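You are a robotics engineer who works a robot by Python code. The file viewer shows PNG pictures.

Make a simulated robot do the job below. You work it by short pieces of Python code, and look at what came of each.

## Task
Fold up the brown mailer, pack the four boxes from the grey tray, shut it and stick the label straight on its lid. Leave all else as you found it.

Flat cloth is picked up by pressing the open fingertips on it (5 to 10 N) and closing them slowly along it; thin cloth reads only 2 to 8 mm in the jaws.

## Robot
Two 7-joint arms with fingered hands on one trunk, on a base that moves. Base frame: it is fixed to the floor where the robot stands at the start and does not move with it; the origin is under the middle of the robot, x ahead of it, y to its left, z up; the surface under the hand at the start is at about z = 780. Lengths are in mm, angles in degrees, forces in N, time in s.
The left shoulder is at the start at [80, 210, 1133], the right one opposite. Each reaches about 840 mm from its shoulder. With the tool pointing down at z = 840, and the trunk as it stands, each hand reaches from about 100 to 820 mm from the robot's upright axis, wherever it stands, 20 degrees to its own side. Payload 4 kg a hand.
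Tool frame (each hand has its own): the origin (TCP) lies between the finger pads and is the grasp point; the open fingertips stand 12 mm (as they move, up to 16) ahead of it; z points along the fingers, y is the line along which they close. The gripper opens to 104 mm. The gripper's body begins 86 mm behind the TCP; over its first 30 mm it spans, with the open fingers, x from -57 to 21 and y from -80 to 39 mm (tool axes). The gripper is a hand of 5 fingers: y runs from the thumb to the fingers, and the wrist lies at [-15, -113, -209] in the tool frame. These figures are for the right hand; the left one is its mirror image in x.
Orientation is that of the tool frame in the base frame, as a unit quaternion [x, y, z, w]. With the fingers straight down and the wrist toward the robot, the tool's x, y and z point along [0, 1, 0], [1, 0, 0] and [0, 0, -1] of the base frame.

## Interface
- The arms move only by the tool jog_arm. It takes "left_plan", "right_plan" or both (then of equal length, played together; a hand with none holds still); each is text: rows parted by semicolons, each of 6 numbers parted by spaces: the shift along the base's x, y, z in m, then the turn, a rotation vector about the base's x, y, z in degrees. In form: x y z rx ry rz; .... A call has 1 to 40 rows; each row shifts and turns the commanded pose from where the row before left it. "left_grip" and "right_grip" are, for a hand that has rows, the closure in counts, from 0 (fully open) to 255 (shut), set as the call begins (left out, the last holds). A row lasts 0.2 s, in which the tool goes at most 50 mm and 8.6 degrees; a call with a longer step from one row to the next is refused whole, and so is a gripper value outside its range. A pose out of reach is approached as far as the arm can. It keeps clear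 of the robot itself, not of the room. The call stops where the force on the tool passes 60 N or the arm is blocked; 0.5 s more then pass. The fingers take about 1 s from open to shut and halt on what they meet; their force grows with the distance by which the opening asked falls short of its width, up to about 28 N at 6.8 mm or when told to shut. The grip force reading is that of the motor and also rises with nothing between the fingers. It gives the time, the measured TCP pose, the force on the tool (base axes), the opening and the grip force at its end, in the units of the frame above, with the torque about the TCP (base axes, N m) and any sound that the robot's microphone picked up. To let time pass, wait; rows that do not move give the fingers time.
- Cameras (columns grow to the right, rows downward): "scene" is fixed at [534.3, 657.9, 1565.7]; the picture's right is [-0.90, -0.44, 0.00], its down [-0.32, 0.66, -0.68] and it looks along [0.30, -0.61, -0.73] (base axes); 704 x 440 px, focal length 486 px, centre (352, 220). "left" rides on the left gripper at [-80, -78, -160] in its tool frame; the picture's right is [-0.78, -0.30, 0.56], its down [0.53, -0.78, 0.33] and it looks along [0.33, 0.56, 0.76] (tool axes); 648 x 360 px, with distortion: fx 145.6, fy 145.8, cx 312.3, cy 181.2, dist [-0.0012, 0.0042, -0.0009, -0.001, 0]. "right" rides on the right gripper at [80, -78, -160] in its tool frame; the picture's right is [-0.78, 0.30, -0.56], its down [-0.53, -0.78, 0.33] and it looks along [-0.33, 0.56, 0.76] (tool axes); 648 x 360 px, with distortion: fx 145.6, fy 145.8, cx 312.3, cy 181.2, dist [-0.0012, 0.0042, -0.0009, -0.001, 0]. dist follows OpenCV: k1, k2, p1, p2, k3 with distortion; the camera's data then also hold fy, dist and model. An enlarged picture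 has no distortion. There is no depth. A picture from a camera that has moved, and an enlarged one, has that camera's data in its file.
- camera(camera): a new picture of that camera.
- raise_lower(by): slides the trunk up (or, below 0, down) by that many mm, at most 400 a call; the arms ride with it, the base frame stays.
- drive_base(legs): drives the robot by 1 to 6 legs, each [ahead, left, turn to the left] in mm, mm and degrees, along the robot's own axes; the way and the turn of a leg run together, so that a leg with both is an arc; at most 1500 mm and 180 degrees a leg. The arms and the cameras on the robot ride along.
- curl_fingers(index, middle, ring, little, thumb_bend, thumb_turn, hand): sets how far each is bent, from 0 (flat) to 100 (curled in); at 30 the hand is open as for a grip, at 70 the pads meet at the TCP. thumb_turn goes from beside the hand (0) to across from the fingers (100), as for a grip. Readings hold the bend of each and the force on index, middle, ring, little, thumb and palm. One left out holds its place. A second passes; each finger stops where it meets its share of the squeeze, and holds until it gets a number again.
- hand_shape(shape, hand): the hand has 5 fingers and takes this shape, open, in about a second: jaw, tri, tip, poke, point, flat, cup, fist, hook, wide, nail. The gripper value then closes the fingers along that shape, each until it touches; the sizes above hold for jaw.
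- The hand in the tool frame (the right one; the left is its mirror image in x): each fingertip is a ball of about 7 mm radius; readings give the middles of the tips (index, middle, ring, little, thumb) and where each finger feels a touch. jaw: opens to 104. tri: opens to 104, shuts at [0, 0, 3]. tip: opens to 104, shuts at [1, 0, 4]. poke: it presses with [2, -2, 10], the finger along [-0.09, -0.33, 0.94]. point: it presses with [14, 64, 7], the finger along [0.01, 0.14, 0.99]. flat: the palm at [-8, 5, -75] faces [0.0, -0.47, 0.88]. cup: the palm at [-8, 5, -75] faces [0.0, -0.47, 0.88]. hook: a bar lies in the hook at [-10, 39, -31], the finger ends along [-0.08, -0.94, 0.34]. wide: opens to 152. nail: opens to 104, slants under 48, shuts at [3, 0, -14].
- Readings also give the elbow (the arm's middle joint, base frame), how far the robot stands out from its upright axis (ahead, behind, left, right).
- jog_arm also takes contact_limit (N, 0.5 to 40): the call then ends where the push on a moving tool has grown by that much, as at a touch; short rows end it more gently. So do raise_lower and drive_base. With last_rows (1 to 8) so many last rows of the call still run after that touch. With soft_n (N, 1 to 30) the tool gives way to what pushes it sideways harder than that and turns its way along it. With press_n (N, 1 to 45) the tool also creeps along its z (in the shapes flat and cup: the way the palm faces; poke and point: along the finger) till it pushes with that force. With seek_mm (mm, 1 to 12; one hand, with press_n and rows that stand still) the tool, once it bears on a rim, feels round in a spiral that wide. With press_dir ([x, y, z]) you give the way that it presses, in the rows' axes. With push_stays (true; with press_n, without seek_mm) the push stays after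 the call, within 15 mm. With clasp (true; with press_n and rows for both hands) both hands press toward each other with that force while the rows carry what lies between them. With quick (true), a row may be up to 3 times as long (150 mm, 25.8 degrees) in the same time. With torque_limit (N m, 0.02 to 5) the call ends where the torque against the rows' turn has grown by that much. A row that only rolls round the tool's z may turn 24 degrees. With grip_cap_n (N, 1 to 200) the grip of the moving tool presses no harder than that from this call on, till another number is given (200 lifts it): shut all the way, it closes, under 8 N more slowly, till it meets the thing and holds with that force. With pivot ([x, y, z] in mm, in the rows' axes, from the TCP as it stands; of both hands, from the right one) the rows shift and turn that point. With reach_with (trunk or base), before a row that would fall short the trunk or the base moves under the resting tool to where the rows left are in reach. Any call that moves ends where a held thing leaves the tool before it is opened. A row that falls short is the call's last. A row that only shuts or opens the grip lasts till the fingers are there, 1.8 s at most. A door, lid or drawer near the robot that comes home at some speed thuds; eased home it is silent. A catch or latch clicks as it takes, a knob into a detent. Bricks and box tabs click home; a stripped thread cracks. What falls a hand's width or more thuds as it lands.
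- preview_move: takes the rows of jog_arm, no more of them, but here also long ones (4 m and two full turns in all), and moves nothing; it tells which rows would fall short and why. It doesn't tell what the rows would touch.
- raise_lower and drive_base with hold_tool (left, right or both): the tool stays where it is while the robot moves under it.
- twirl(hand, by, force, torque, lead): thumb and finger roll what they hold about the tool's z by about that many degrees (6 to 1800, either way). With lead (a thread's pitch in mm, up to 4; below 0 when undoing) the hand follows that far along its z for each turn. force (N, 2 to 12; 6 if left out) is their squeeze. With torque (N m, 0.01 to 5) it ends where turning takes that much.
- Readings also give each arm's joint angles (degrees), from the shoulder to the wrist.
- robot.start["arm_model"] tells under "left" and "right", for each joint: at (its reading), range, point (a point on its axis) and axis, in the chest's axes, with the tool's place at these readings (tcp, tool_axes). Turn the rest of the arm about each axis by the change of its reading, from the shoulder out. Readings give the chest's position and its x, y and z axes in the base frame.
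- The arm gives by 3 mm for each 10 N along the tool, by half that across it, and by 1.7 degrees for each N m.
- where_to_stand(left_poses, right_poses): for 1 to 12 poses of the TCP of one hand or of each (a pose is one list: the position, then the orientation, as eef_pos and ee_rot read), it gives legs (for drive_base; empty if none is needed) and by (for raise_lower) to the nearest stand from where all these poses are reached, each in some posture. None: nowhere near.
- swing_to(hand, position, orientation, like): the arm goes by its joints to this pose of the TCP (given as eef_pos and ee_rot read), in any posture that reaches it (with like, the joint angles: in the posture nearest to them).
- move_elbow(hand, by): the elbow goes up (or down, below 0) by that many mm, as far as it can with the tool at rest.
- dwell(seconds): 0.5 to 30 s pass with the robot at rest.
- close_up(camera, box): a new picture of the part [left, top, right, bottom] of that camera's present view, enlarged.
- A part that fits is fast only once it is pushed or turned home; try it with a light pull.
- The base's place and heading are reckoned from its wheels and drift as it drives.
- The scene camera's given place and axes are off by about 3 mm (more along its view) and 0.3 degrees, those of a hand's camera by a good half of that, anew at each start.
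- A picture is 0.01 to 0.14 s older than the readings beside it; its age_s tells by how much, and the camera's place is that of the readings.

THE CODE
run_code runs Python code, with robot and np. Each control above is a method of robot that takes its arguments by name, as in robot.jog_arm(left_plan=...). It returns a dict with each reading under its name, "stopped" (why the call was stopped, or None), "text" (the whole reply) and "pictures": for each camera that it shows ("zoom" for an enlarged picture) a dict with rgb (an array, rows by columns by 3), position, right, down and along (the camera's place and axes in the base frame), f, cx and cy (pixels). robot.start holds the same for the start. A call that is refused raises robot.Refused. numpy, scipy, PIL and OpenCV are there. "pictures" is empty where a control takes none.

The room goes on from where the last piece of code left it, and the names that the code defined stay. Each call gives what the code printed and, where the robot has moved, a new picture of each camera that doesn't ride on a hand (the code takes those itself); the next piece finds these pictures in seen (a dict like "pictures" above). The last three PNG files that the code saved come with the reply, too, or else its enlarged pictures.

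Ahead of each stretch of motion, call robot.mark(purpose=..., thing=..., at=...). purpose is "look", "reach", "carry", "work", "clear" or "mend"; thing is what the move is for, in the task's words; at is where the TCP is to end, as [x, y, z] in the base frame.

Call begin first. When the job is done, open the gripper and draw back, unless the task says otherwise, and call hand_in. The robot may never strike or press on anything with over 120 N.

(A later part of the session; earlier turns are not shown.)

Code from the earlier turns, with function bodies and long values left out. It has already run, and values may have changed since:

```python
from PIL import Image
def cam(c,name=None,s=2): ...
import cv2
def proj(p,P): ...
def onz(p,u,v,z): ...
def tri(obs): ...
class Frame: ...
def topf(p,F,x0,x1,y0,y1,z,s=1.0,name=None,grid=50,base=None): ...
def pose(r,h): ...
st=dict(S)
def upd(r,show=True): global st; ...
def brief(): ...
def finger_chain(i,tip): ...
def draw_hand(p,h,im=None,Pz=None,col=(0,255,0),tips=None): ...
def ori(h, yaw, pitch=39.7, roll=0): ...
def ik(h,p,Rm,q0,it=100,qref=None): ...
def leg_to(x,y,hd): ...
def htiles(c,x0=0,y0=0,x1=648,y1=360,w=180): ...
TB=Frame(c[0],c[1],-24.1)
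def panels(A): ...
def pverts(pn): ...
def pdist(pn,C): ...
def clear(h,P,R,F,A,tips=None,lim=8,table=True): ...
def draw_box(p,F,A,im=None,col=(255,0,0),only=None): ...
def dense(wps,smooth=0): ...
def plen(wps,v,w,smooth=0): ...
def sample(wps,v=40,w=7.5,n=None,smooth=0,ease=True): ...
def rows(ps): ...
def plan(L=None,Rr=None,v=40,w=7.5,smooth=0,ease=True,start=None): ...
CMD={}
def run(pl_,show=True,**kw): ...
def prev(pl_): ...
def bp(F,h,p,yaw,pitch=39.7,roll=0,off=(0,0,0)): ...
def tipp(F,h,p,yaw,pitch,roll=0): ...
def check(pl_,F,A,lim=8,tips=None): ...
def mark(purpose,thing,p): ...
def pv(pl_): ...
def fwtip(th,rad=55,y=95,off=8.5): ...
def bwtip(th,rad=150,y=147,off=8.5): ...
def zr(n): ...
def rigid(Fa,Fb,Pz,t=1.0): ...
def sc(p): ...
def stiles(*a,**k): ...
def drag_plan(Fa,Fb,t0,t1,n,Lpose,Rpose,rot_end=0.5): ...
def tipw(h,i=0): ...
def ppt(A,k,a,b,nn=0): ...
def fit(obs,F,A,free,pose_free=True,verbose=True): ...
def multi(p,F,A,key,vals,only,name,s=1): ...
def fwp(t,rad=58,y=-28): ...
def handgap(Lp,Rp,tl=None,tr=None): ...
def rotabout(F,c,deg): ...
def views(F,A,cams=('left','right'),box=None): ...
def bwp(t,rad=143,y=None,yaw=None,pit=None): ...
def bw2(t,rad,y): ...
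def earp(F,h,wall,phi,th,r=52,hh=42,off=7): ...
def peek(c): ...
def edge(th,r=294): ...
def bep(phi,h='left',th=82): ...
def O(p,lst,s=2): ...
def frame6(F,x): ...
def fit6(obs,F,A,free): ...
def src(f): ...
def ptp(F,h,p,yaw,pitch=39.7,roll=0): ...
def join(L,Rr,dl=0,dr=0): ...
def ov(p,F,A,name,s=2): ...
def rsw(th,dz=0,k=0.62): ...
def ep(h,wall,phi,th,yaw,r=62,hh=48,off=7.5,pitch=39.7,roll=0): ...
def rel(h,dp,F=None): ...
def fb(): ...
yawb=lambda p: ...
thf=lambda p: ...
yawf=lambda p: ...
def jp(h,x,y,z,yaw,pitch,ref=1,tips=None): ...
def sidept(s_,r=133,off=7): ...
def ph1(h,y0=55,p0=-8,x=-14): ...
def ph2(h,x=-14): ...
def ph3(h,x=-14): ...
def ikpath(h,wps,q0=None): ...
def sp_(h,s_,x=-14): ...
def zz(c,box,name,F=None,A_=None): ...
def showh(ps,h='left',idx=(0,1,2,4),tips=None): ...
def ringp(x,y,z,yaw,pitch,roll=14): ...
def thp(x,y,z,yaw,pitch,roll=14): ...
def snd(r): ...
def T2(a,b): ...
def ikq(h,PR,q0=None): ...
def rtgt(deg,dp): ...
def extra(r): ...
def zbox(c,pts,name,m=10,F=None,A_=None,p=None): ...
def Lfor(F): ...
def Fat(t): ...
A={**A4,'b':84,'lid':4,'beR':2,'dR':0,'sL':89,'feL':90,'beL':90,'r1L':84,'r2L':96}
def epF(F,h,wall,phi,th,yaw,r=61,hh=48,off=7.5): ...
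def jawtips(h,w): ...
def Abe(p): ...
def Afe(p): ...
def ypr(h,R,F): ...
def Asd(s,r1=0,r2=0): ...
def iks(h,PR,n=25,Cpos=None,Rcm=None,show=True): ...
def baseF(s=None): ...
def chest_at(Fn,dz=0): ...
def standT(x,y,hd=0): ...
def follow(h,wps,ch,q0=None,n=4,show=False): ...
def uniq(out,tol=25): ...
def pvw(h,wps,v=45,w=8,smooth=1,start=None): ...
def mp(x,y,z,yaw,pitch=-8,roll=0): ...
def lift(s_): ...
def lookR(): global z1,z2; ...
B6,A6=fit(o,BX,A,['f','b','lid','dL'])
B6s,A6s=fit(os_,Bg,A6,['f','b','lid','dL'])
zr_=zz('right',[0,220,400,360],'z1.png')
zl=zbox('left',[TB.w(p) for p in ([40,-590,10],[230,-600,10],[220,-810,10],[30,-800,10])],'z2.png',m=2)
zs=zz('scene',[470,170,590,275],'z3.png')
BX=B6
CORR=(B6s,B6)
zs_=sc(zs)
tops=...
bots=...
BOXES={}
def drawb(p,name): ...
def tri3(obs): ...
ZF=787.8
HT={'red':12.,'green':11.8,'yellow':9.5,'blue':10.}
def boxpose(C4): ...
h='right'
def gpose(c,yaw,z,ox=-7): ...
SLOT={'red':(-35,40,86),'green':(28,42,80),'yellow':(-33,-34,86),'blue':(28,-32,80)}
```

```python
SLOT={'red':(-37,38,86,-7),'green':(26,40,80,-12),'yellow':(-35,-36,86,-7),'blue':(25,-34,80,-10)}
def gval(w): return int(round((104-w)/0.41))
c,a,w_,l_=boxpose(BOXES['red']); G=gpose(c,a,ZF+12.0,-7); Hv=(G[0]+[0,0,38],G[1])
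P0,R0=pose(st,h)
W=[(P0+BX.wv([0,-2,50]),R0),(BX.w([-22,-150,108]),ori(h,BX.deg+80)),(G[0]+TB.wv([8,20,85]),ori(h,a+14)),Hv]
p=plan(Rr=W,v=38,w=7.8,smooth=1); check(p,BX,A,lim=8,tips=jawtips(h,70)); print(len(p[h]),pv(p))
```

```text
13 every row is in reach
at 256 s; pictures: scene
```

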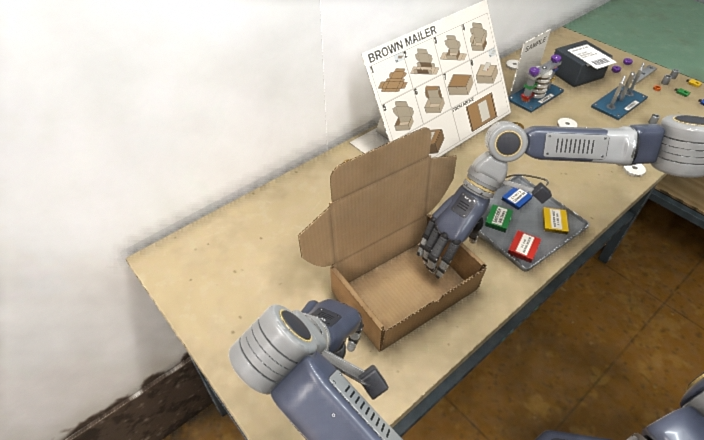

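```python
mark('reach','red box',G[0])
def run2(p,**kw):
    # a release can raise one false 'held thing left' stop; go on from where the hand is
    r=run(p,False,**kw); extra(r)
    if r['stopped'] and 'held thing left' in r['stopped'] and not kw.get('_held'):
        q={}
        for hh,ps in p.items():
            Pn,Rn=pose(st,hh); i=int(np.argmin([np.linalg.norm(x[0]-Pn)+3*np.degrees((x[1]*Rn.inv()).magnitude()) for x in ps])); q[hh]=(i,ps,(Pn,Rn))
        i=min(v[0] for v in q.values()); q={hh:[v[2]]+v[1][min(i+1,len(v[1])-1):] for hh,v in q.items()}
        r=run(q,False,**kw); extra(r)
    return r
r=run2(p,right_grip=gval(62)); brief(); print((pose(st,h)[0]-Hv[0]).round(1))
z1=zbox('right',[x for k in BOXES for x in BOXES[k]],'z1.png',m=8); drawb(z1,'z1.png')
pr=cam('right'); drawb(pr,'right.png')
```

```text
t 259.5 stopped: None
  left [696.9, 357.3, 905.6] F [-0.8, 0.6, 0.8] T [-0.02, -0.02, 0.03] w 36.9 ff [0.0, 0.0, 0.0, 0.1, 0.1, 0.0] q [75.7, 66.1, -60.9, 76.1, 93.1, -95.6, -65.2]
  right [491.9, -76.5, 836.8] F [0.9, -0.2, 0.5] T [0.05, -0.01, 0.01] w 61.9 ff [0.0, 0.0, 0.0, 0.1, 0.0, 0.0] q [41.1, 72.7, -97.3, 106.9, 43.8, -62.2, 50.2]
[-1.  -1.8 -1. ]
at 260 s; pictures: scene, z1.png, right.png
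```

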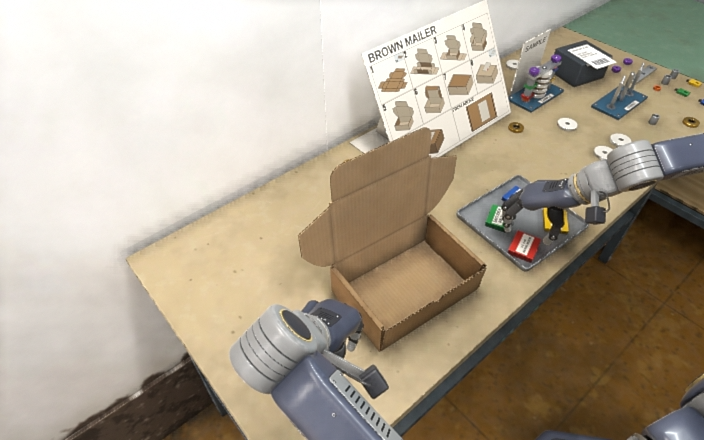

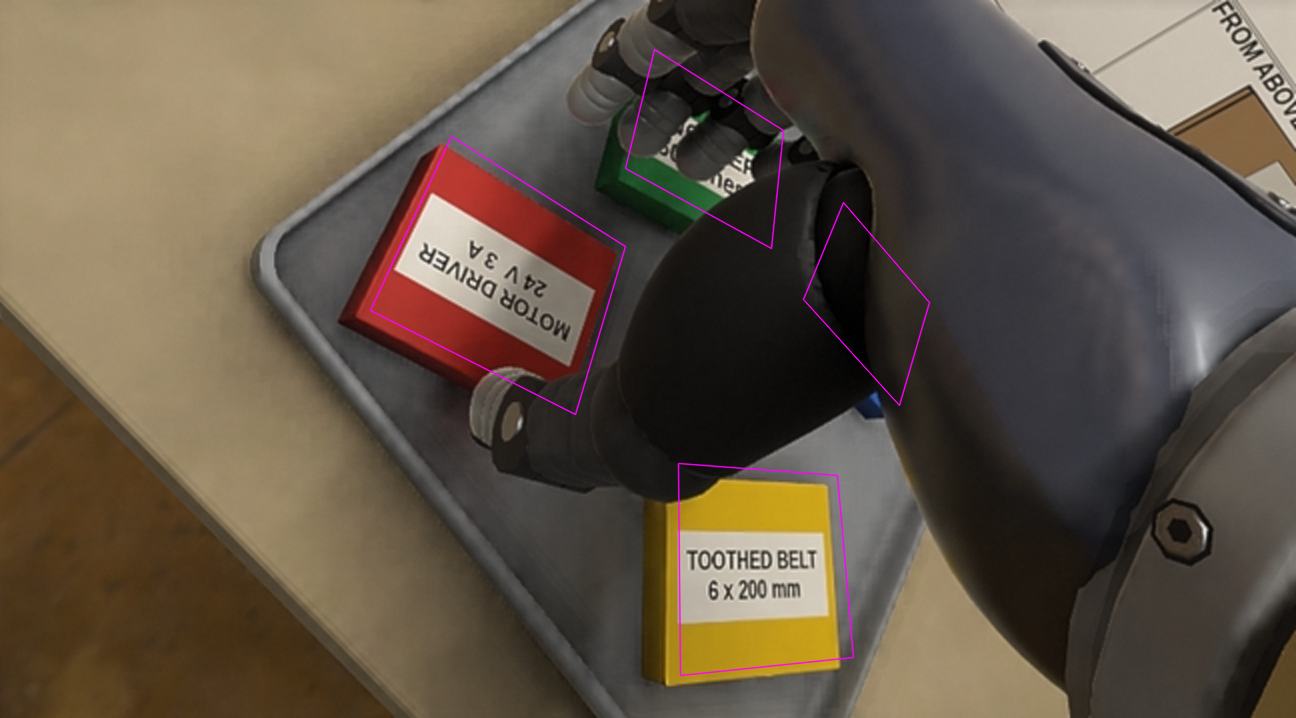

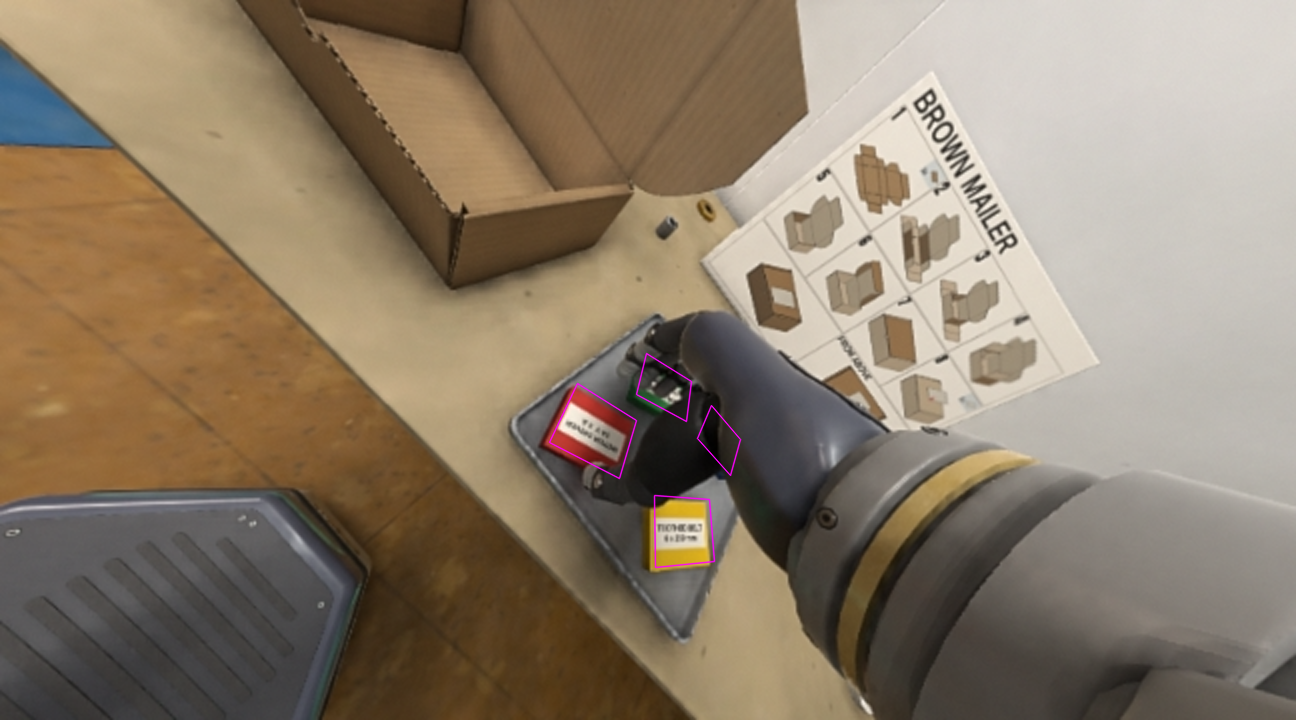

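```python
obs=[('red',3,444,145),('red',0,617,254),('red',2,361,315),('yellow',0,826,485),('yellow',1,839,667),('yellow',2,665,684)]
src_=[];dst=[]
for k,i,u,v in obs:
    X=onz(z1,u/2,v/2,ZF+HT[k]); src_.append(BOXES[k][i]); dst.append(X); print(k,i,TB.lv(X-BOXES[k][i]).round(1))
print('red fl',TB.l(tri3([(z1,361,315),(zl,877,333),(zr_,398,467)])[0]).round(1),tri3([(z1,361,315),(zl,877,333),(zr_,398,467)])[1])
print('red fl bot',TB.l(tri3([(z1,339,321),(zl,891,373),(zr_,415,455)])[0]).round(1))
print('green fl bot',TB.l(tri3([(z1,595,187),(zl,648,476),(zr_,664,692)])[0]).round(1))
print('yellow fl',TB.l(tri3([(z1,665,684),(zl,868,111)])[0]).round(1),tri3([(z1,665,684),(zl,868,111)])[1])
def rigid2(src_,dst):
    a=np.array(src_)[:,:2];b=np.array(dst)[:,:2];ca,cb=a.mean(0),b.mean(0);Hm=(a-ca).T@(b-cb);th=np.degrees(np.arctan2(Hm[0,1]-Hm[1,0],Hm[0,0]+Hm[1,1]))
    return Frame(ca[0],ca[1],0),Frame(cb[0],cb[1],th)
Fa_,Fb_=rigid2(src_+[BX.o]*2,dst+[BX.o]*2); print(Fb_.o-Fa_.o,Fb_.deg)
print([TB.lv(Fb_.w(Fa_.l(s))-d).round(1).tolist() for s,d in zip(src_,dst)])
```

```text
red 3 [-3.4 -0.4  0. ]
red 0 [-3.9  0.5  0. ]
red 2 [-2.3  0.7  0. ]
yellow 0 [-5.6  2.4  0. ]
yellow 1 [-5.4  3.7  0. ]
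yellow 2 [-4.2  2.8 -0. ]
red fl [  43.5 -617.7   19.4] [1.0, 0.4, 1.2]
red fl bot [  43.2 -617.5    7. ]
green fl bot [ 127.  -644.9    6.6]
yellow fl [  38.4 -738.4   17.7] [1.0, 1.0]
[-2.32633591  2.38667258  0.        ] -0.7758887390847738
[[0.5, 1.7, 0.0], [0.3, 0.6, 0.0], [-0.9, 1.3, -0.0], [0.5, -1.4, 0.0], [-0.0, -2.1, 0.0], [-0.6, -0.8, 0.0]]
at 260 s; pictures: none, as the robot has not moved
```

```python
for k in BOXES:
    d=np.array([-3.2,0.3,0]) if k=='red' else np.array([-5,3,0]) if k=='yellow' else TB.lv(Fb_.w(Fa_.l(BOXES[k].mean(0)))-BOXES[k].mean(0))
    BOXES[k]=BOXES[k]+TB.wv(d); print(k,d.round(1))
CORR=(CORR[0],Frame(*Fb_.w(Fa_.l(CORR[1].o))[:2],CORR[1].deg+Fb_.deg,CORR[1].o[2]))
ZF=787.2
def grasp(k):
    c,a,w_,l_=boxpose(BOXES[k]); return gpose(c,a-0.7,ZF+12.5,SLOT[k][3]),w_
G,w_=grasp('red')
p=plan(Rr=[(G[0]+[0,0,14],G[1]),G],v=14,start={h:CMD[h]})
r=run(p); extra(r); print([TB.l(tipw(h,i)).round(1) for i in range(5)])
z1=zbox('right',list(BOXES['red']),'z1.png',m=14)
```

```text
red [-3.2  0.3  0. ]
green [-3.7  0.4  0. ]
yellow [-5  3  0]
blue [-4.8  0.2  0. ]
right err [-1.   0.5  5.6] [0.2 0.2 0.3]
t 260.6 stopped: None
  left [696.0, 358.4, 904.2] F [0.5, -0.6, -0.4] T [0.01, -0.02, -0.01] w 36.9 ff [0.0, 0.0, 0.0, 0.0, 0.1, 0.0] q [75.7, 66.1, -61.0, 76.1, 93.1, -95.6, -65.2]
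  right [489.2, -72.7, 805.3] F [0.4, -0.3, 12.2] T [0.06, 0.54, -0.02] w 61.9 ff [0.0, 0.0, 0.0, 0.1, 12.0, 0.1] q [41.3, 68.3, -100.8, 105.0, 38.3, -60.1, 51.3]
  !! right_touch: [-, -, -, -, [2.5, -44.5, 11.3]]
[array([ 106.2, -614.6,   21.4]), array([ 111.4, -630.7,   21.1]), array([ 117.3, -646. ,   24.7]), array([ 124.3, -659. ,   36.7]), array([  34.7, -646.5,   23.1])]
at 261 s; pictures: scene, z1.png
```

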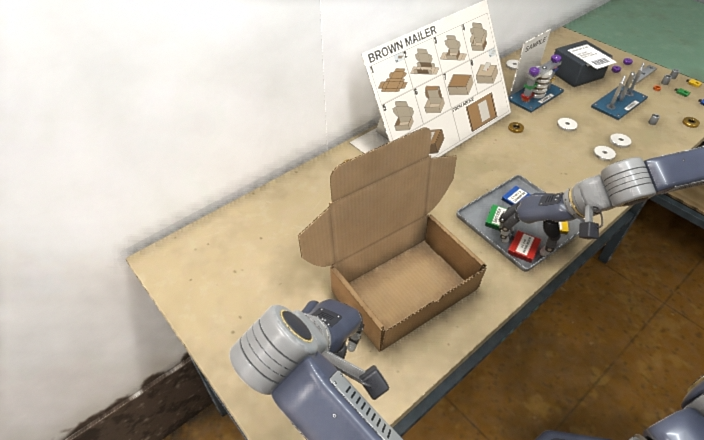

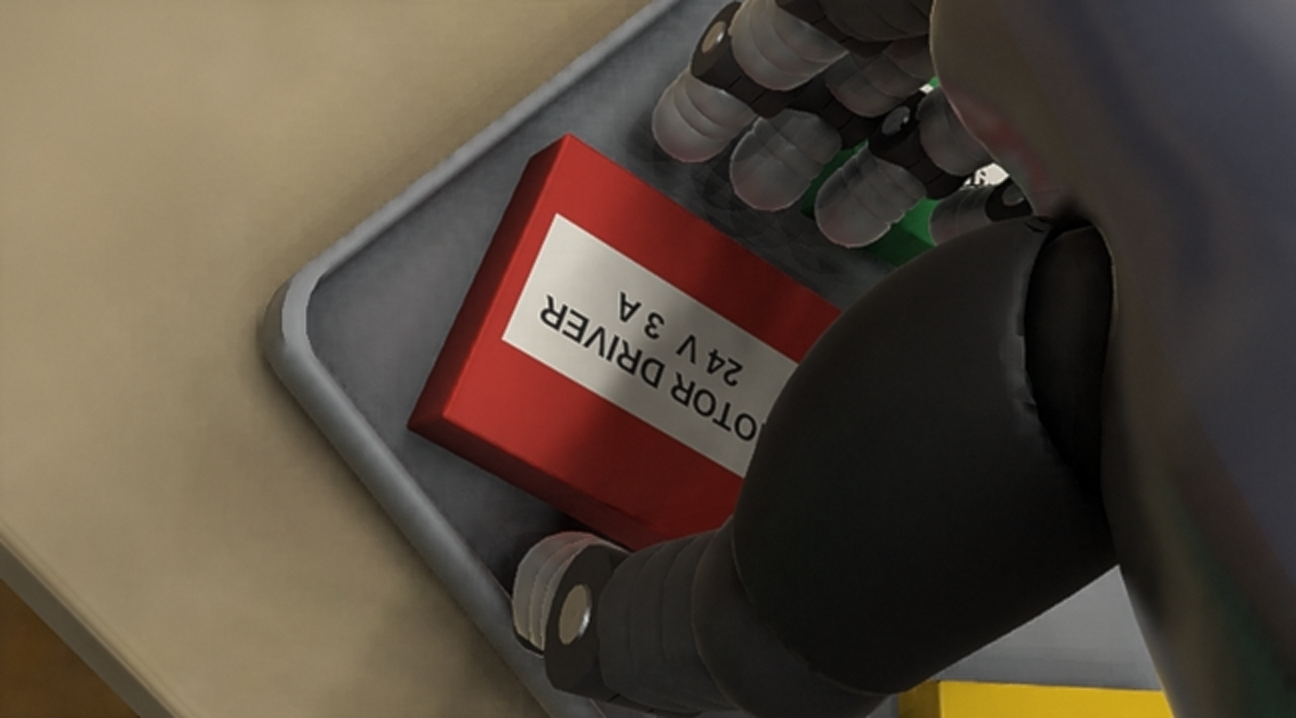

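```python
mark('mend','red box',G[0])
ey=G[1].apply([0,1,0])
U=(G[0]+[0,0,8]+ey*2,G[1])
r=run({h:[CMD[h],U]},False); extra(r)
G=(G[0]+ey*2,G[1])
r=run({h:[U,U,(G[0]+[0,0,4],G[1]),G]},right_grip=gval(54)); extra(r); print([TB.l(tipw(h,i)).round(1) for i in range(5)])
z1=zbox('right',list(BOXES['red']),'z1.png',m=14)
```

```text
right err [-0.9 -0.2 -1.2] [0.1 0.1 0.3]
t 262.4 stopped: None
  left [696.8, 358.3, 904.5] F [0.6, 0.7, -0.8] T [0.0, -0.02, -0.02] w 36.9 ff [0.0, 0.1, 0.0, 0.1, 0.1, 0.1] q [75.7, 66.1, -61.0, 76.1, 93.1, -95.6, -65.2]
  right [491.3, -73.5, 798.5] F [1.1, -1.4, 1.0] T [0.0, 0.02, 0.02] w 54.3 ff [0.1, 0.1, 0.0, 0.1, 0.9, 0.0] q [41.0, 68.0, -101.6, 104.4, 37.4, -59.4, 51.9]
  !! right_touch: [-, -, -, -, [3.5, -42.4, 6.2]]
[array([ 105.1, -615.7,   14.8]), array([ 110.2, -632.4,   14.7]), array([ 116.4, -647.1,   18.6]), array([ 123.3, -660.9,   30.5]), array([  39.9, -644.9,   15.7])]
at 262 s; pictures: scene, z1.png
```

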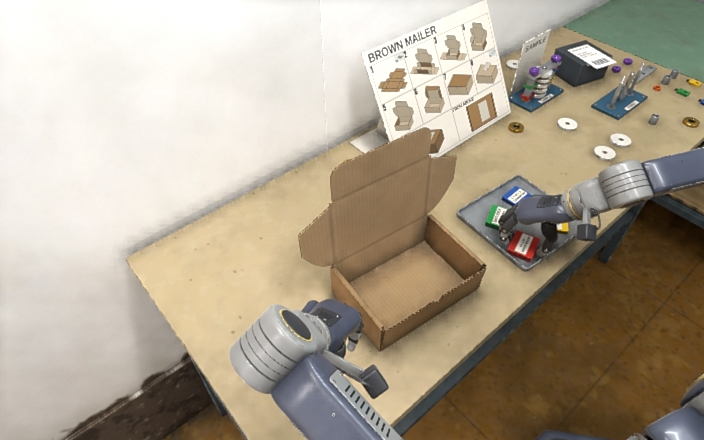

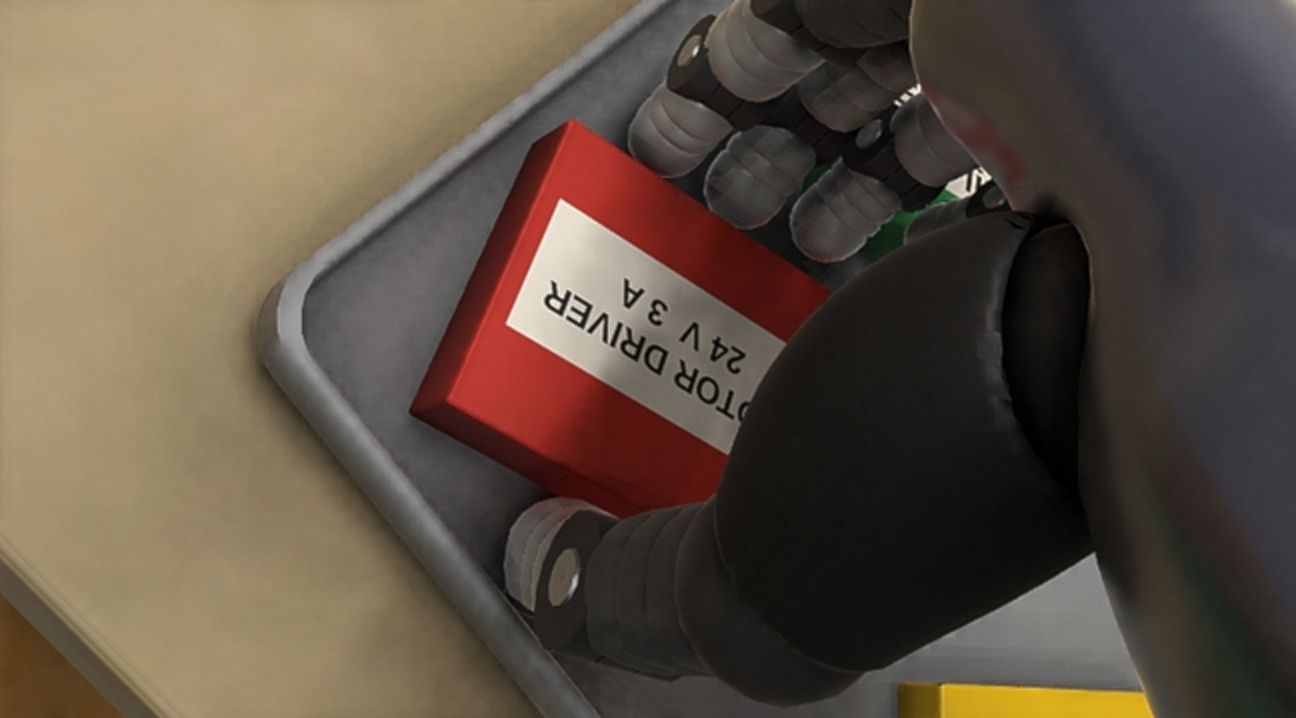

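```python
mark('reach','red box',G[0])
r=upd(robot.jog_arm(right_plan=zr(1),right_grip=255,grip_cap_n=10)); extra(r); print(st['right_fingertips'])
z1=zbox('right',list(BOXES['red']),'z1.png',m=14)
def placepose(k,dz=12.0):
    x,y,yaw,ox=SLOT[k]; return gpose(BX.w([x,y,0]),BX.deg+yaw,BX.o[2]+2+dz,ox)
def carrypath(k,G):
    Pp=placepose(k); yp=BX.deg+SLOT[k][2]; yg=ypr(h,G[1],Frame(0,0,0))[0]; pl=BX.l(Pp[0])
    mid=BX.w([-28,-135,116])
    return [(G[0]+[0,0,30],G[1]),(G[0]*.75+mid*.25+[0,0,58],ori(h,yg*.8+yp*.2)),(mid,ori(h,yg*.25+yp*.75)),(BX.w([min(pl[0],0),pl[1]-14,104]),Pp[1]),(Pp[0]+[0,0,55],Pp[1]),(Pp[0]+[0,0,12],Pp[1])],Pp
W,Pp=carrypath('red',G)
p=plan(Rr=W,v=36,w=7.8,smooth=1,start={h:CMD[h]}); check(p,BX,A,lim=8,tips=jawtips(h,49)); print(len(p[h]),pv(p),[BX.l(x[0]).round().tolist() for x in p[h]])
```

```text
t 263.7 stopped: None
  left [696.7, 358.4, 904.6] F [0.3, 0.1, 0.2] T [0.02, 0.0, 0.01] w 36.9 ff [0.1, 0.0, 0.0, 0.0, 0.1, 0.0] q [75.7, 66.1, -61.0, 76.1, 93.1, -95.6, -65.2]
  right [491.0, -73.1, 798.3] F [0.3, 0.6, 0.4] T [0.0, 0.04, 0.01] w 44.3 ff [5.2, 2.5, 1.8, 0.0, 9.4, 0.1] q [41.1, 68.0, -101.6, 104.5, 37.3, -59.4, 52.0]
  !! right_touch: [[5.4, 23.9, 3.5], [-10.6, 24.2, 3.9], [-27.5, 23.4, 0.8], -, [1.6, -25.9, 3.1]]
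[[5.4, 28.9, 4.0], [-11.6, 28.9, 4.3], [-27.8, 28.4, 0.8], [-42.6, 26.4, -12.2], [0.1, -31.1, 3.3]]
15 every row is in reach [[-63.0, -258.0, 18.0], [-63.0, -258.0, 36.0], [-59.0, -246.0, 69.0], [-54.0, -227.0, 92.0], [-48.0, -206.0, 104.0], [-42.0, -185.0, 108.0], [-36.0, -163.0, 111.0], [-33.0, -131.0, 113.0], [-32.0, -96.0, 113.0], [-36.0, -60.0, 110.0], [-39.0, -25.0, 108.0], [-42.0, 10.0, 100.0], [-44.0, 34.0, 79.0], [-44.0, 38.0, 44.0], [-44.0, 38.0, 26.0]]
at 264 s; pictures: scene, z1.png
```

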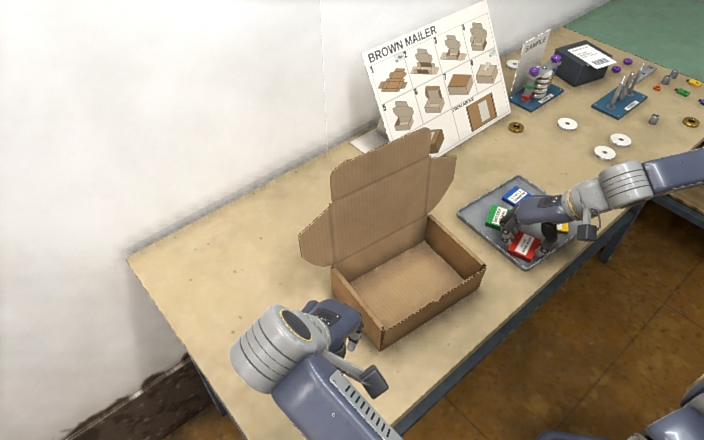

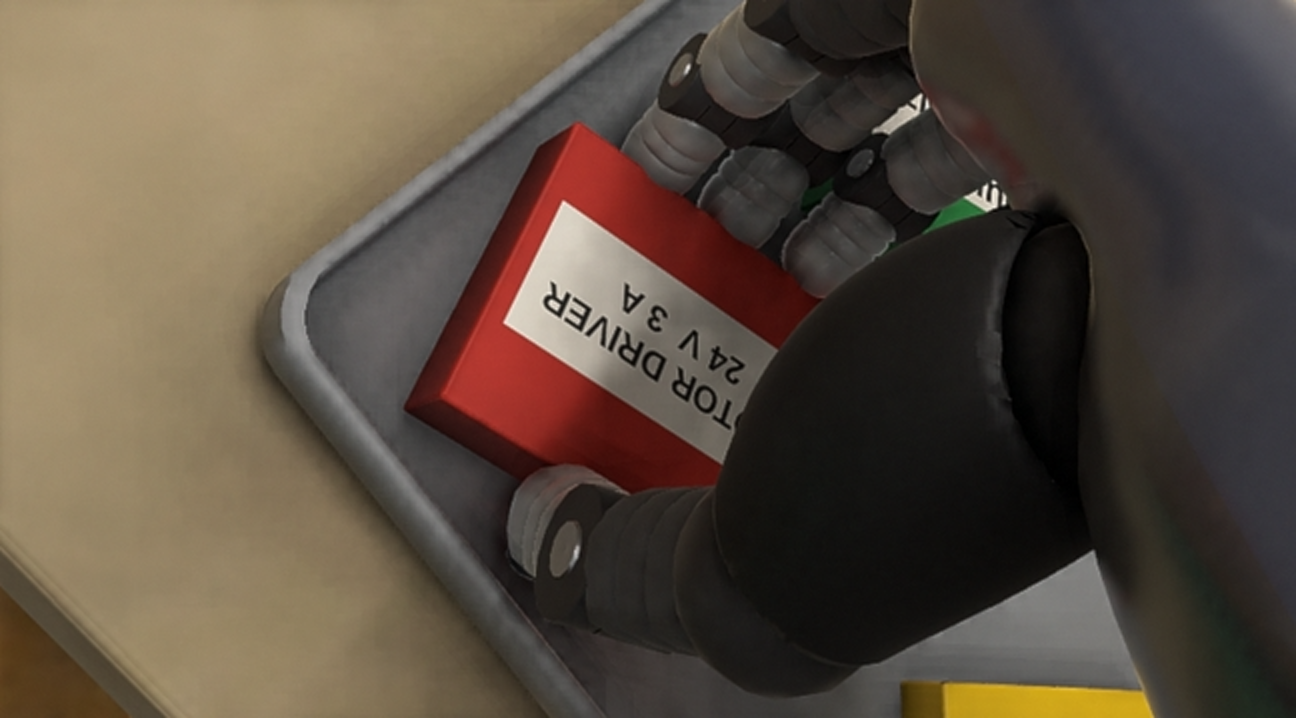

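```python
pd=sample([W[-1],Pp],6,ease=False)
mark('carry','red box',Pp[0])
r=run({h:p[h]+pd[1:]}); extra(r); fb()
z1=zbox('right',[BX.w(x) for x in ([-77,-111,0],[77,-111,0],[77,111,0],[-77,111,0],[-77,111,76])],'z1.png',m=4)
```

```text
right err [-1.   1.6  2.1] [ 0.3  0.  -0.1]
t 267.3 stopped: None
  left [696.2, 358.6, 905.0] F [0.3, 0.2, -1.0] T [-0.02, 0.0, 0.0] w 36.9 ff [0.0, 0.1, 0.0, 0.0, 0.1, 0.0] q [75.7, 66.0, -61.0, 76.4, 93.0, -95.5, -65.1]
  right [655.8, 175.7, 797.6] F [-0.9, 0.8, 4.4] T [-0.01, 0.0, -0.01] w 43.7 ff [5.3, 2.9, 1.8, 0.0, 9.5, 0.0] q [-16.9, 72.0, -80.1, 40.1, 92.6, -50.6, -37.1]
  !! right_touch: [[5.8, 24.4, 3.9], [-10.7, 24.2, 4.1], [-28.3, 22.7, 0.8], -, [0.0, -26.2, 3.6]]
left F [ 0.2  0.3 -1. ] T [-0.02 -0.01  0.  ] tip [-95.1 193.1 119.7] tcp [-102.1  218.   123.5]
right F [-1.2  0.2  4.4] T [-0.01 -0.01 -0.01] tip [-49.   68.6  12.2] tcp [-45.7  39.4  16.1]
at 267 s; pictures: scene, z1.png
```

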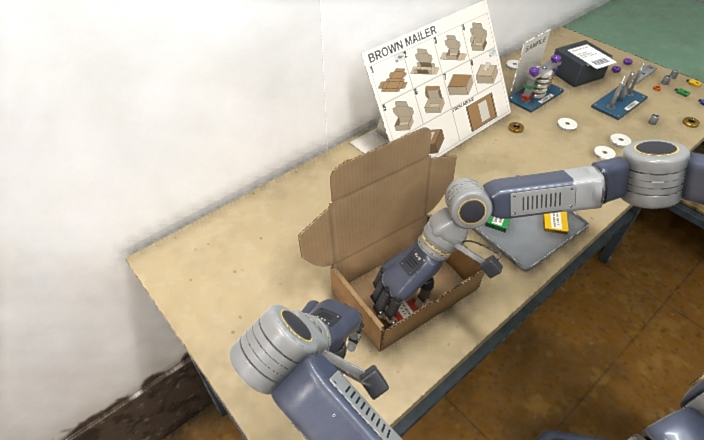

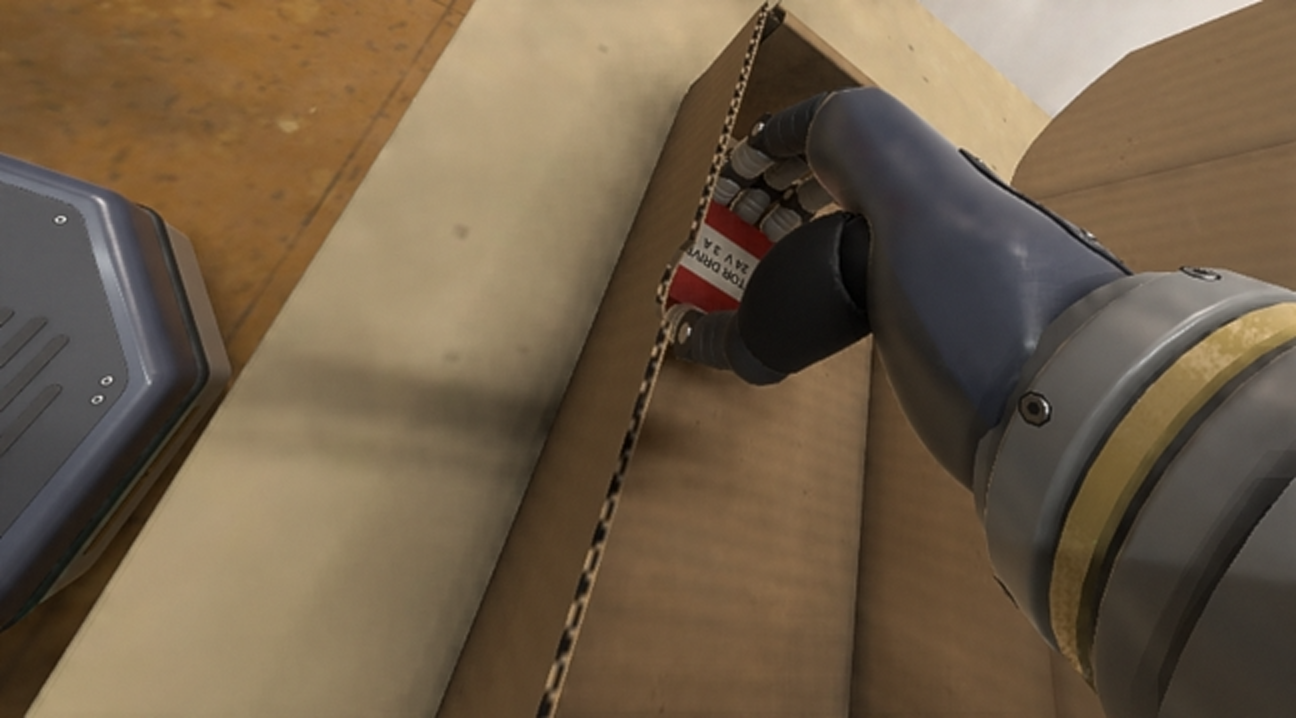

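```python
ZF=786.6
def backpath(k_from,G):
    Pp=CMD[h]; yp=ypr(h,Pp[1],Frame(0,0,0))[0]; yg=ypr(h,G[1],Frame(0,0,0))[0]; pl=BX.l(Pp[0]); mid=BX.w([-25,-135,114])
    return [(Pp[0]+[0,0,50],Pp[1]),(BX.w([min(pl[0],0),pl[1]-14,102]),Pp[1]),(mid,ori(h,yg*.25+yp*.75)),(G[0]*.75+mid*.25+[0,0,58],ori(h,yg*.8+yp*.2)),(G[0]+[0,0,42],G[1]),(G[0]+[0,0,20],G[1])]
G,w_=grasp('green'); Wb_=backpath('red',G)
p=plan(Rr=Wb_,v=38,w=7.8,smooth=1,start={h:CMD[h]}); check(p,BX,A,lim=6,tips=jawtips(h,54))
full={h:[CMD[h]]+p[h]+sample([Wb_[-1],G],10,ease=False)[1:]}
print(len(full[h]),[TB.l(G[0]+G[1].apply(t)).round().tolist() for t in jawtips(h,52)])
mark('clear','red box',Wb_[0][0])
r=upd(robot.jog_arm(right_plan=zr(1),right_grip=gval(53)),False); extra(r); print(st['right_grip_width'],st['right_finger forces'])
mark('reach','green box',G[0])
r=run2({h:full[h][1:]}); brief(); print((pose(st,h)[0]-G[0]).round(1))
z1=zbox('right',list(BOXES['green']),'z1.png',m=16)
```

```text
right 0 {'base:i3': 1.5, 'base:t3': 2.0, 'base:r3': 5.0, 'base:m3': 1.0, 'table:i3': 5.0, 'table:t3': 5.5, 'table:m3': 4.5}
18 [[182.0, -633.0, 16.0], [189.0, -649.0, 15.0], [196.0, -664.0, 19.0], [202.0, -677.0, 35.0], [123.0, -666.0, 17.0]]
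53.5 [0.1, 0.0, 0.1, 0.0, 0.0, 0.1]
t 272.5 stopped: None
  left [696.7, 358.4, 904.5] F [0.3, 0.3, 0.3] T [0.01, -0.04, 0.02] w 36.9 ff [0.1, 0.1, 0.1, 0.1, 0.0, 0.0] q [75.8, 65.9, -61.1, 76.1, 93.0, -95.5, -65.3]
  right [556.0, -124.0, 797.2] F [0.4, 1.6, 0.8] T [0.0, -0.04, -0.04] w 53.0 ff [0.0, 0.1, 0.0, 0.0, 0.0, 0.1] q [36.6, 70.4, -96.2, 86.4, 51.9, -49.7, 31.5]
[-0.1 -0.1 -1.9]
at 272 s; pictures: scene, z1.png
```

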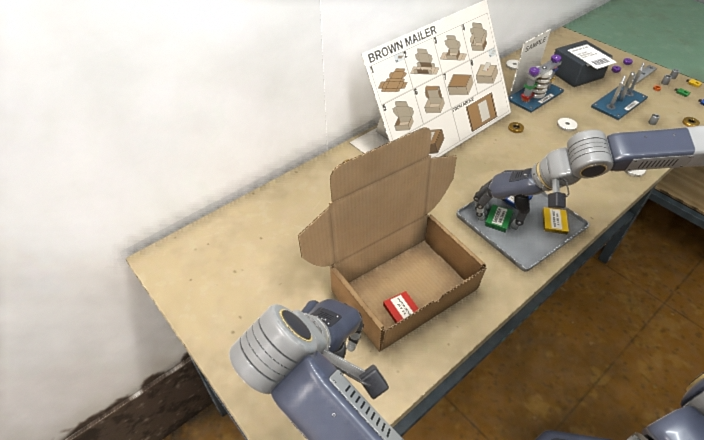

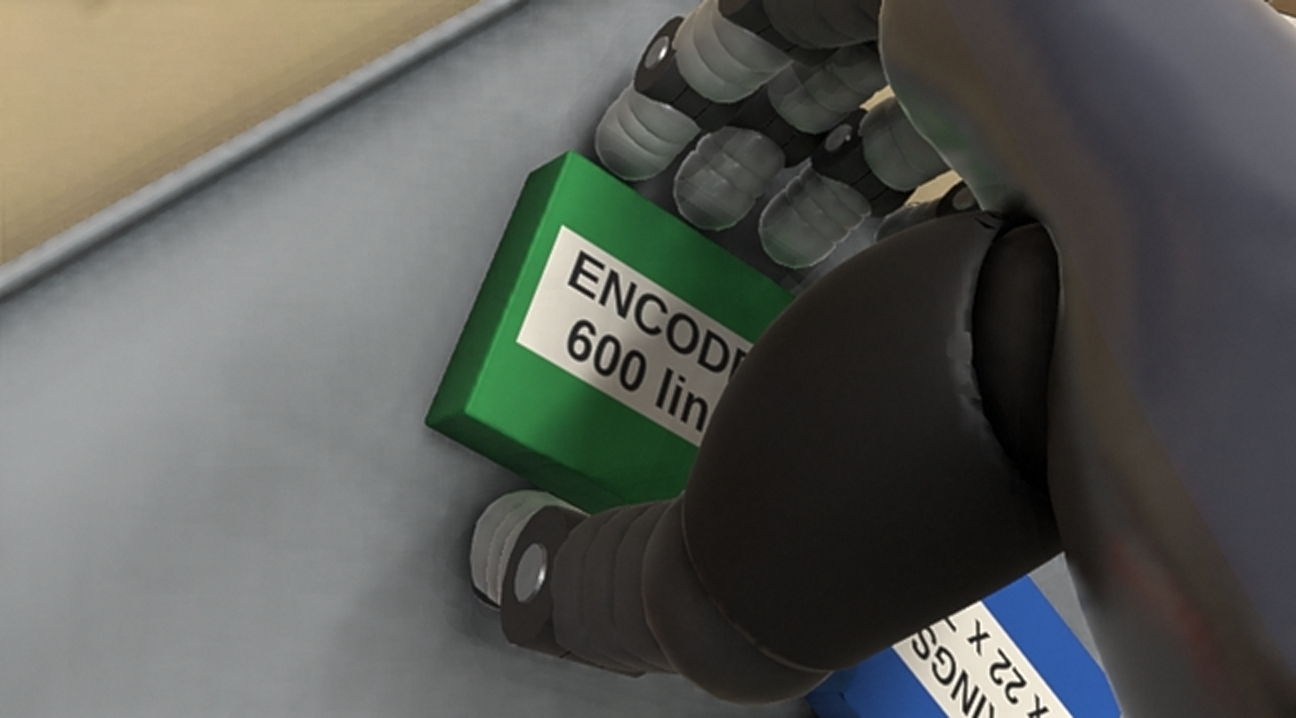

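```python
r=upd(robot.jog_arm(right_plan=zr(1),right_grip=255,grip_cap_n=10)); extra(r)
def topbox(name='z1.png',z=12):
    ps=stiles(320,220,490,350,w=200); im=topf(ps,BX,-100,100,-135,135,z,s=4,name=name,grid=50); return ps
ps=topbox(z=14)
W,Pp=carrypath('green',G)
p=plan(Rr=W,v=36,w=7.8,smooth=1,start={h:CMD[h]}); check(p,BX,A,lim=8,tips=jawtips(h,45)); print(len(p[h]),pv(p))
```

```text
t 273.8 stopped: None
  left [696.7, 358.4, 904.5] F [0.2, 0.1, -0.1] T [0.0, 0.01, -0.01] w 36.9 ff [0.0, 0.1, 0.1, 0.0, 0.0, 0.0] q [75.7, 65.9, -61.0, 76.1, 93.0, -95.5, -65.3]
  right [556.1, -124.2, 796.7] F [0.1, -1.2, 1.4] T [0.0, -0.03, 0.0] w 39.9 ff [5.3, 2.6, 1.6, 0.0, 9.3, 0.0] q [36.6, 70.3, -96.2, 86.3, 51.9, -49.6, 31.5]
  !! right_touch: [[6.2, 22.5, 3.4], [-10.6, 22.4, 4.3], [-28.1, 21.2, 0.7], -, [0.4, -24.2, 2.6]]
15 every row is in reach
at 274 s; pictures: scene, z1.png
```

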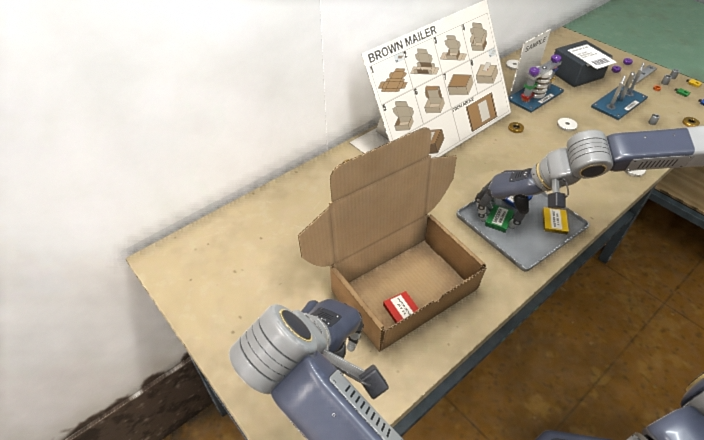

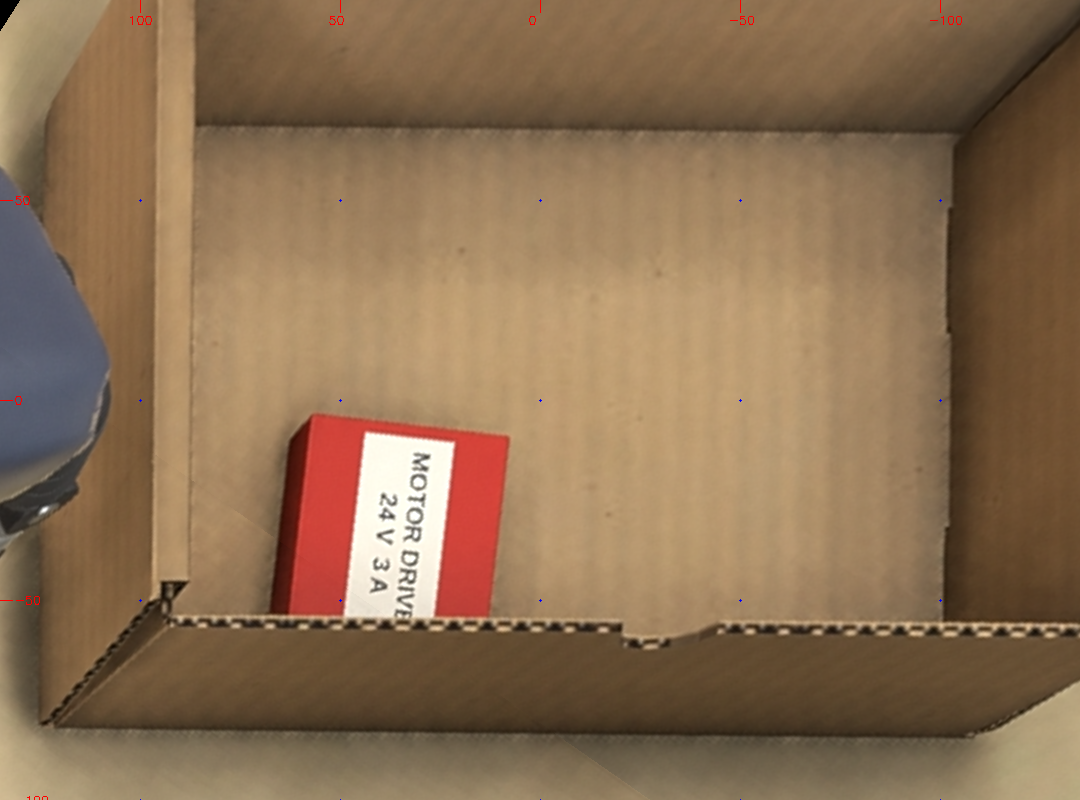

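```python
P_,R_=pose(st,h)
print([R_.inv().apply(onz(z1,u/2,v/2,798.3)-P_).round(1) for u,v in((570,151),(465,414))],[R_.inv().apply(onz(z1,u/2,v/2,786.)-P_).round(1) for u,v in((528,177),(425,423))])
SLOT['green']=(28.5,39,84,-12)
W,Pp=carrypath('green',G); Pp=placepose('green',13.0)
p=plan(Rr=W,v=36,w=7.8,smooth=1,start={h:CMD[h]}); check(p,BX,A,lim=8,tips=jawtips(h,45)); print(len(p[h]),pv(p))
```

```text
[array([17.3, 21.8, -1.6]), array([ 17. , -23. ,  -1.6])] [array([17.6, 20.8, 10.7]), array([ 17.4, -22.8,  10.7])]
right 12 {'tuck:wrist': 7.9}
right 13 {'lid:palm': 7.2, 'tuck:wrist': 7.4}
right 14 {'lid:palm': 6.8}
15 every row is in reach
at 274 s; pictures: scene
```

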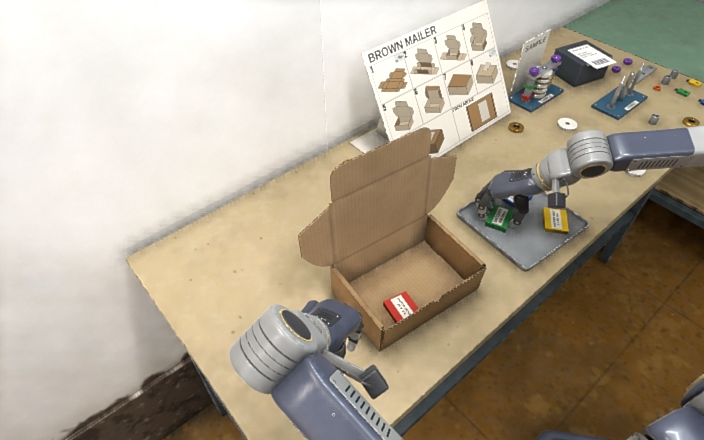

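```python
pd=sample([W[-1],Pp],6,ease=False)
mark('carry','green box',Pp[0])
r=run({h:p[h]+pd[1:]}); extra(r); fb()
z1=zbox('right',[BX.w(x) for x in ([-77,-60,0],[77,-60,0],[77,111,0],[-77,111,0])],'z1.png',m=4)
```

```text
right err [0.2 0.5 0.7] [ 0.2 -0.2 -0.1]
t 277.4 stopped: None
  left [696.6, 358.7, 904.6] F [-0.5, 0.4, -0.1] T [-0.02, 0.02, 0.01] w 36.9 ff [0.1, 0.0, 0.0, 0.0, 0.1, 0.1] q [75.8, 66.0, -61.0, 76.4, 93.0, -95.5, -65.1]
  right [710.3, 145.8, 797.2] F [0.5, 1.2, 2.1] T [-0.03, -0.03, 0.02] w 38.5 ff [5.3, 3.1, 1.7, 0.1, 9.6, 0.0] q [-30.2, 76.0, -68.3, 7.7, 98.5, -55.0, -58.3]
  !! right_touch: [[6.7, 22.2, 3.9], [-9.8, 22.3, 3.7], [-27.7, 20.5, -1.0], -, [0.7, -23.6, 3.0]]
left F [-0.6  0.1 -0.1] T [-0.03  0.01  0.01] tip [-94.8 193.4 119.3] tcp [-101.8  218.2  123.1]
right F [-0.2  1.3  2.1] T [-0.01 -0.04  0.02] tip [13.6 68.8 11.4] tcp [16.5 40.7 15.7]
at 277 s; pictures: scene, z1.png
```

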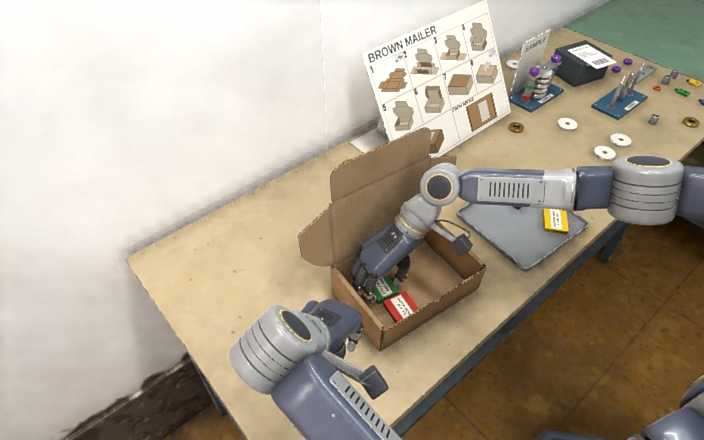

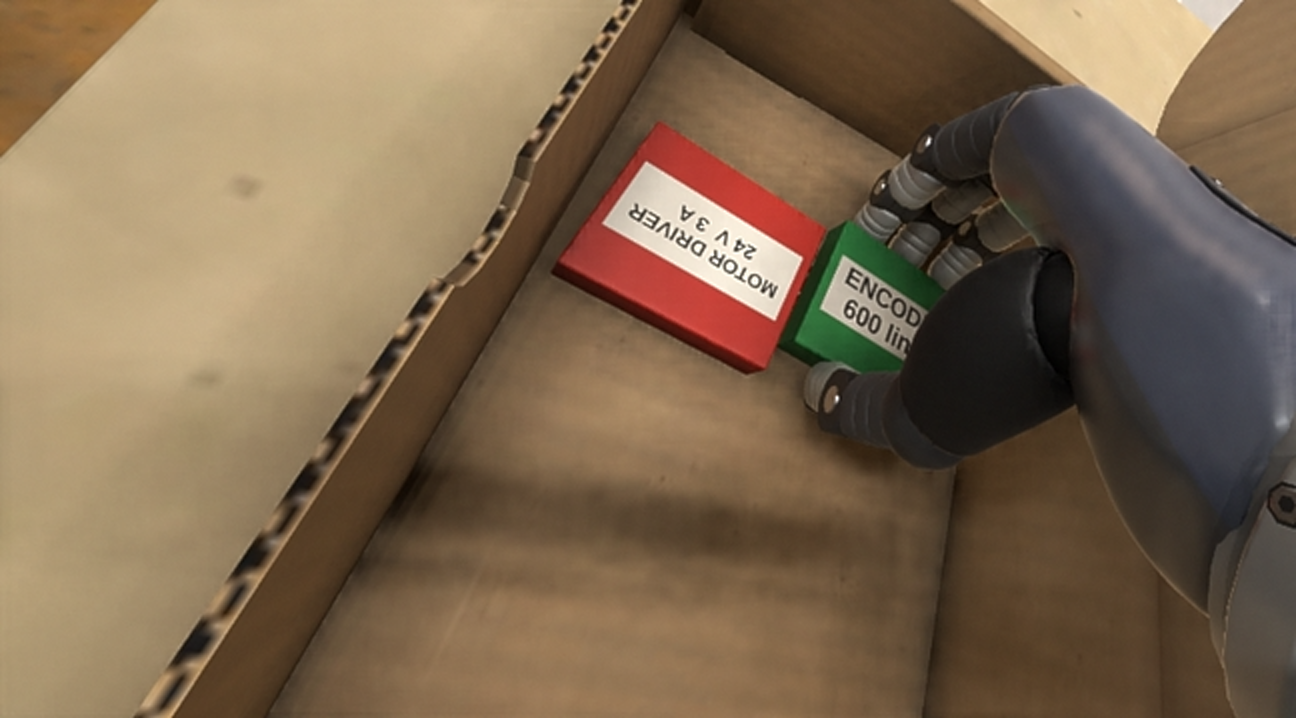

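```python
G,w_=grasp('yellow'); G=(G[0]+[0,0,-0.7],G[1]); Wb_=backpath('green',G)
p=plan(Rr=Wb_,v=40,w=7.8,smooth=1,start={h:CMD[h]}); check(p,BX,A,lim=5,tips=jawtips(h,54))
full={h:p[h]+sample([Wb_[-1],G],10,ease=False)[1:]}
print(len(full[h]),[TB.l(G[0]+G[1].apply(t)).round().tolist() for t in jawtips(h,55)])
mark('clear','green box',Wb_[0][0])
r=upd(robot.jog_arm(right_plan=zr(1),right_grip=gval(55)),False); extra(r); print(st['right_grip_width'],st['right_finger forces'])
mark('reach','yellow box',G[0])
r=run2(full); brief(); print((pose(st,h)[0]-G[0]).round(1))
z1=zbox('right',list(BOXES['yellow'])+list(BOXES['blue']),'z1.png',m=16); drawb(z1,'z1.png')
```

```text
right 0 {'base:i3': 2.5, 'base:t3': 3.0, 'base:m3': 2.0}
17 [[95.0, -717.0, 15.0], [105.0, -731.0, 14.0], [116.0, -743.0, 18.0], [124.0, -756.0, 34.0], [43.0, -764.0, 16.0]]
54.6 [0.0, 0.0, 0.0, 0.1, 0.0, 0.0]
t 283.9 stopped: None
  left [696.6, 358.1, 904.7] F [0.2, 0.0, 0.0] T [0.02, -0.01, 0.02] w 36.9 ff [0.0, 0.0, 0.0, 0.0, 0.0, 0.1] q [75.7, 66.0, -61.0, 76.1, 93.0, -95.5, -65.3]
  right [441.3, -172.8, 798.9] F [-0.4, 0.1, -0.1] T [0.02, -0.04, 0.0] w 56.1 ff [0.0, 0.0, 0.0, 0.1, 0.1, 0.0] q [63.6, 67.2, -99.1, 99.9, 68.0, -48.7, -3.8]
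[-1.8  0.1  0.5]
at 284 s; pictures: scene, z1.png
```

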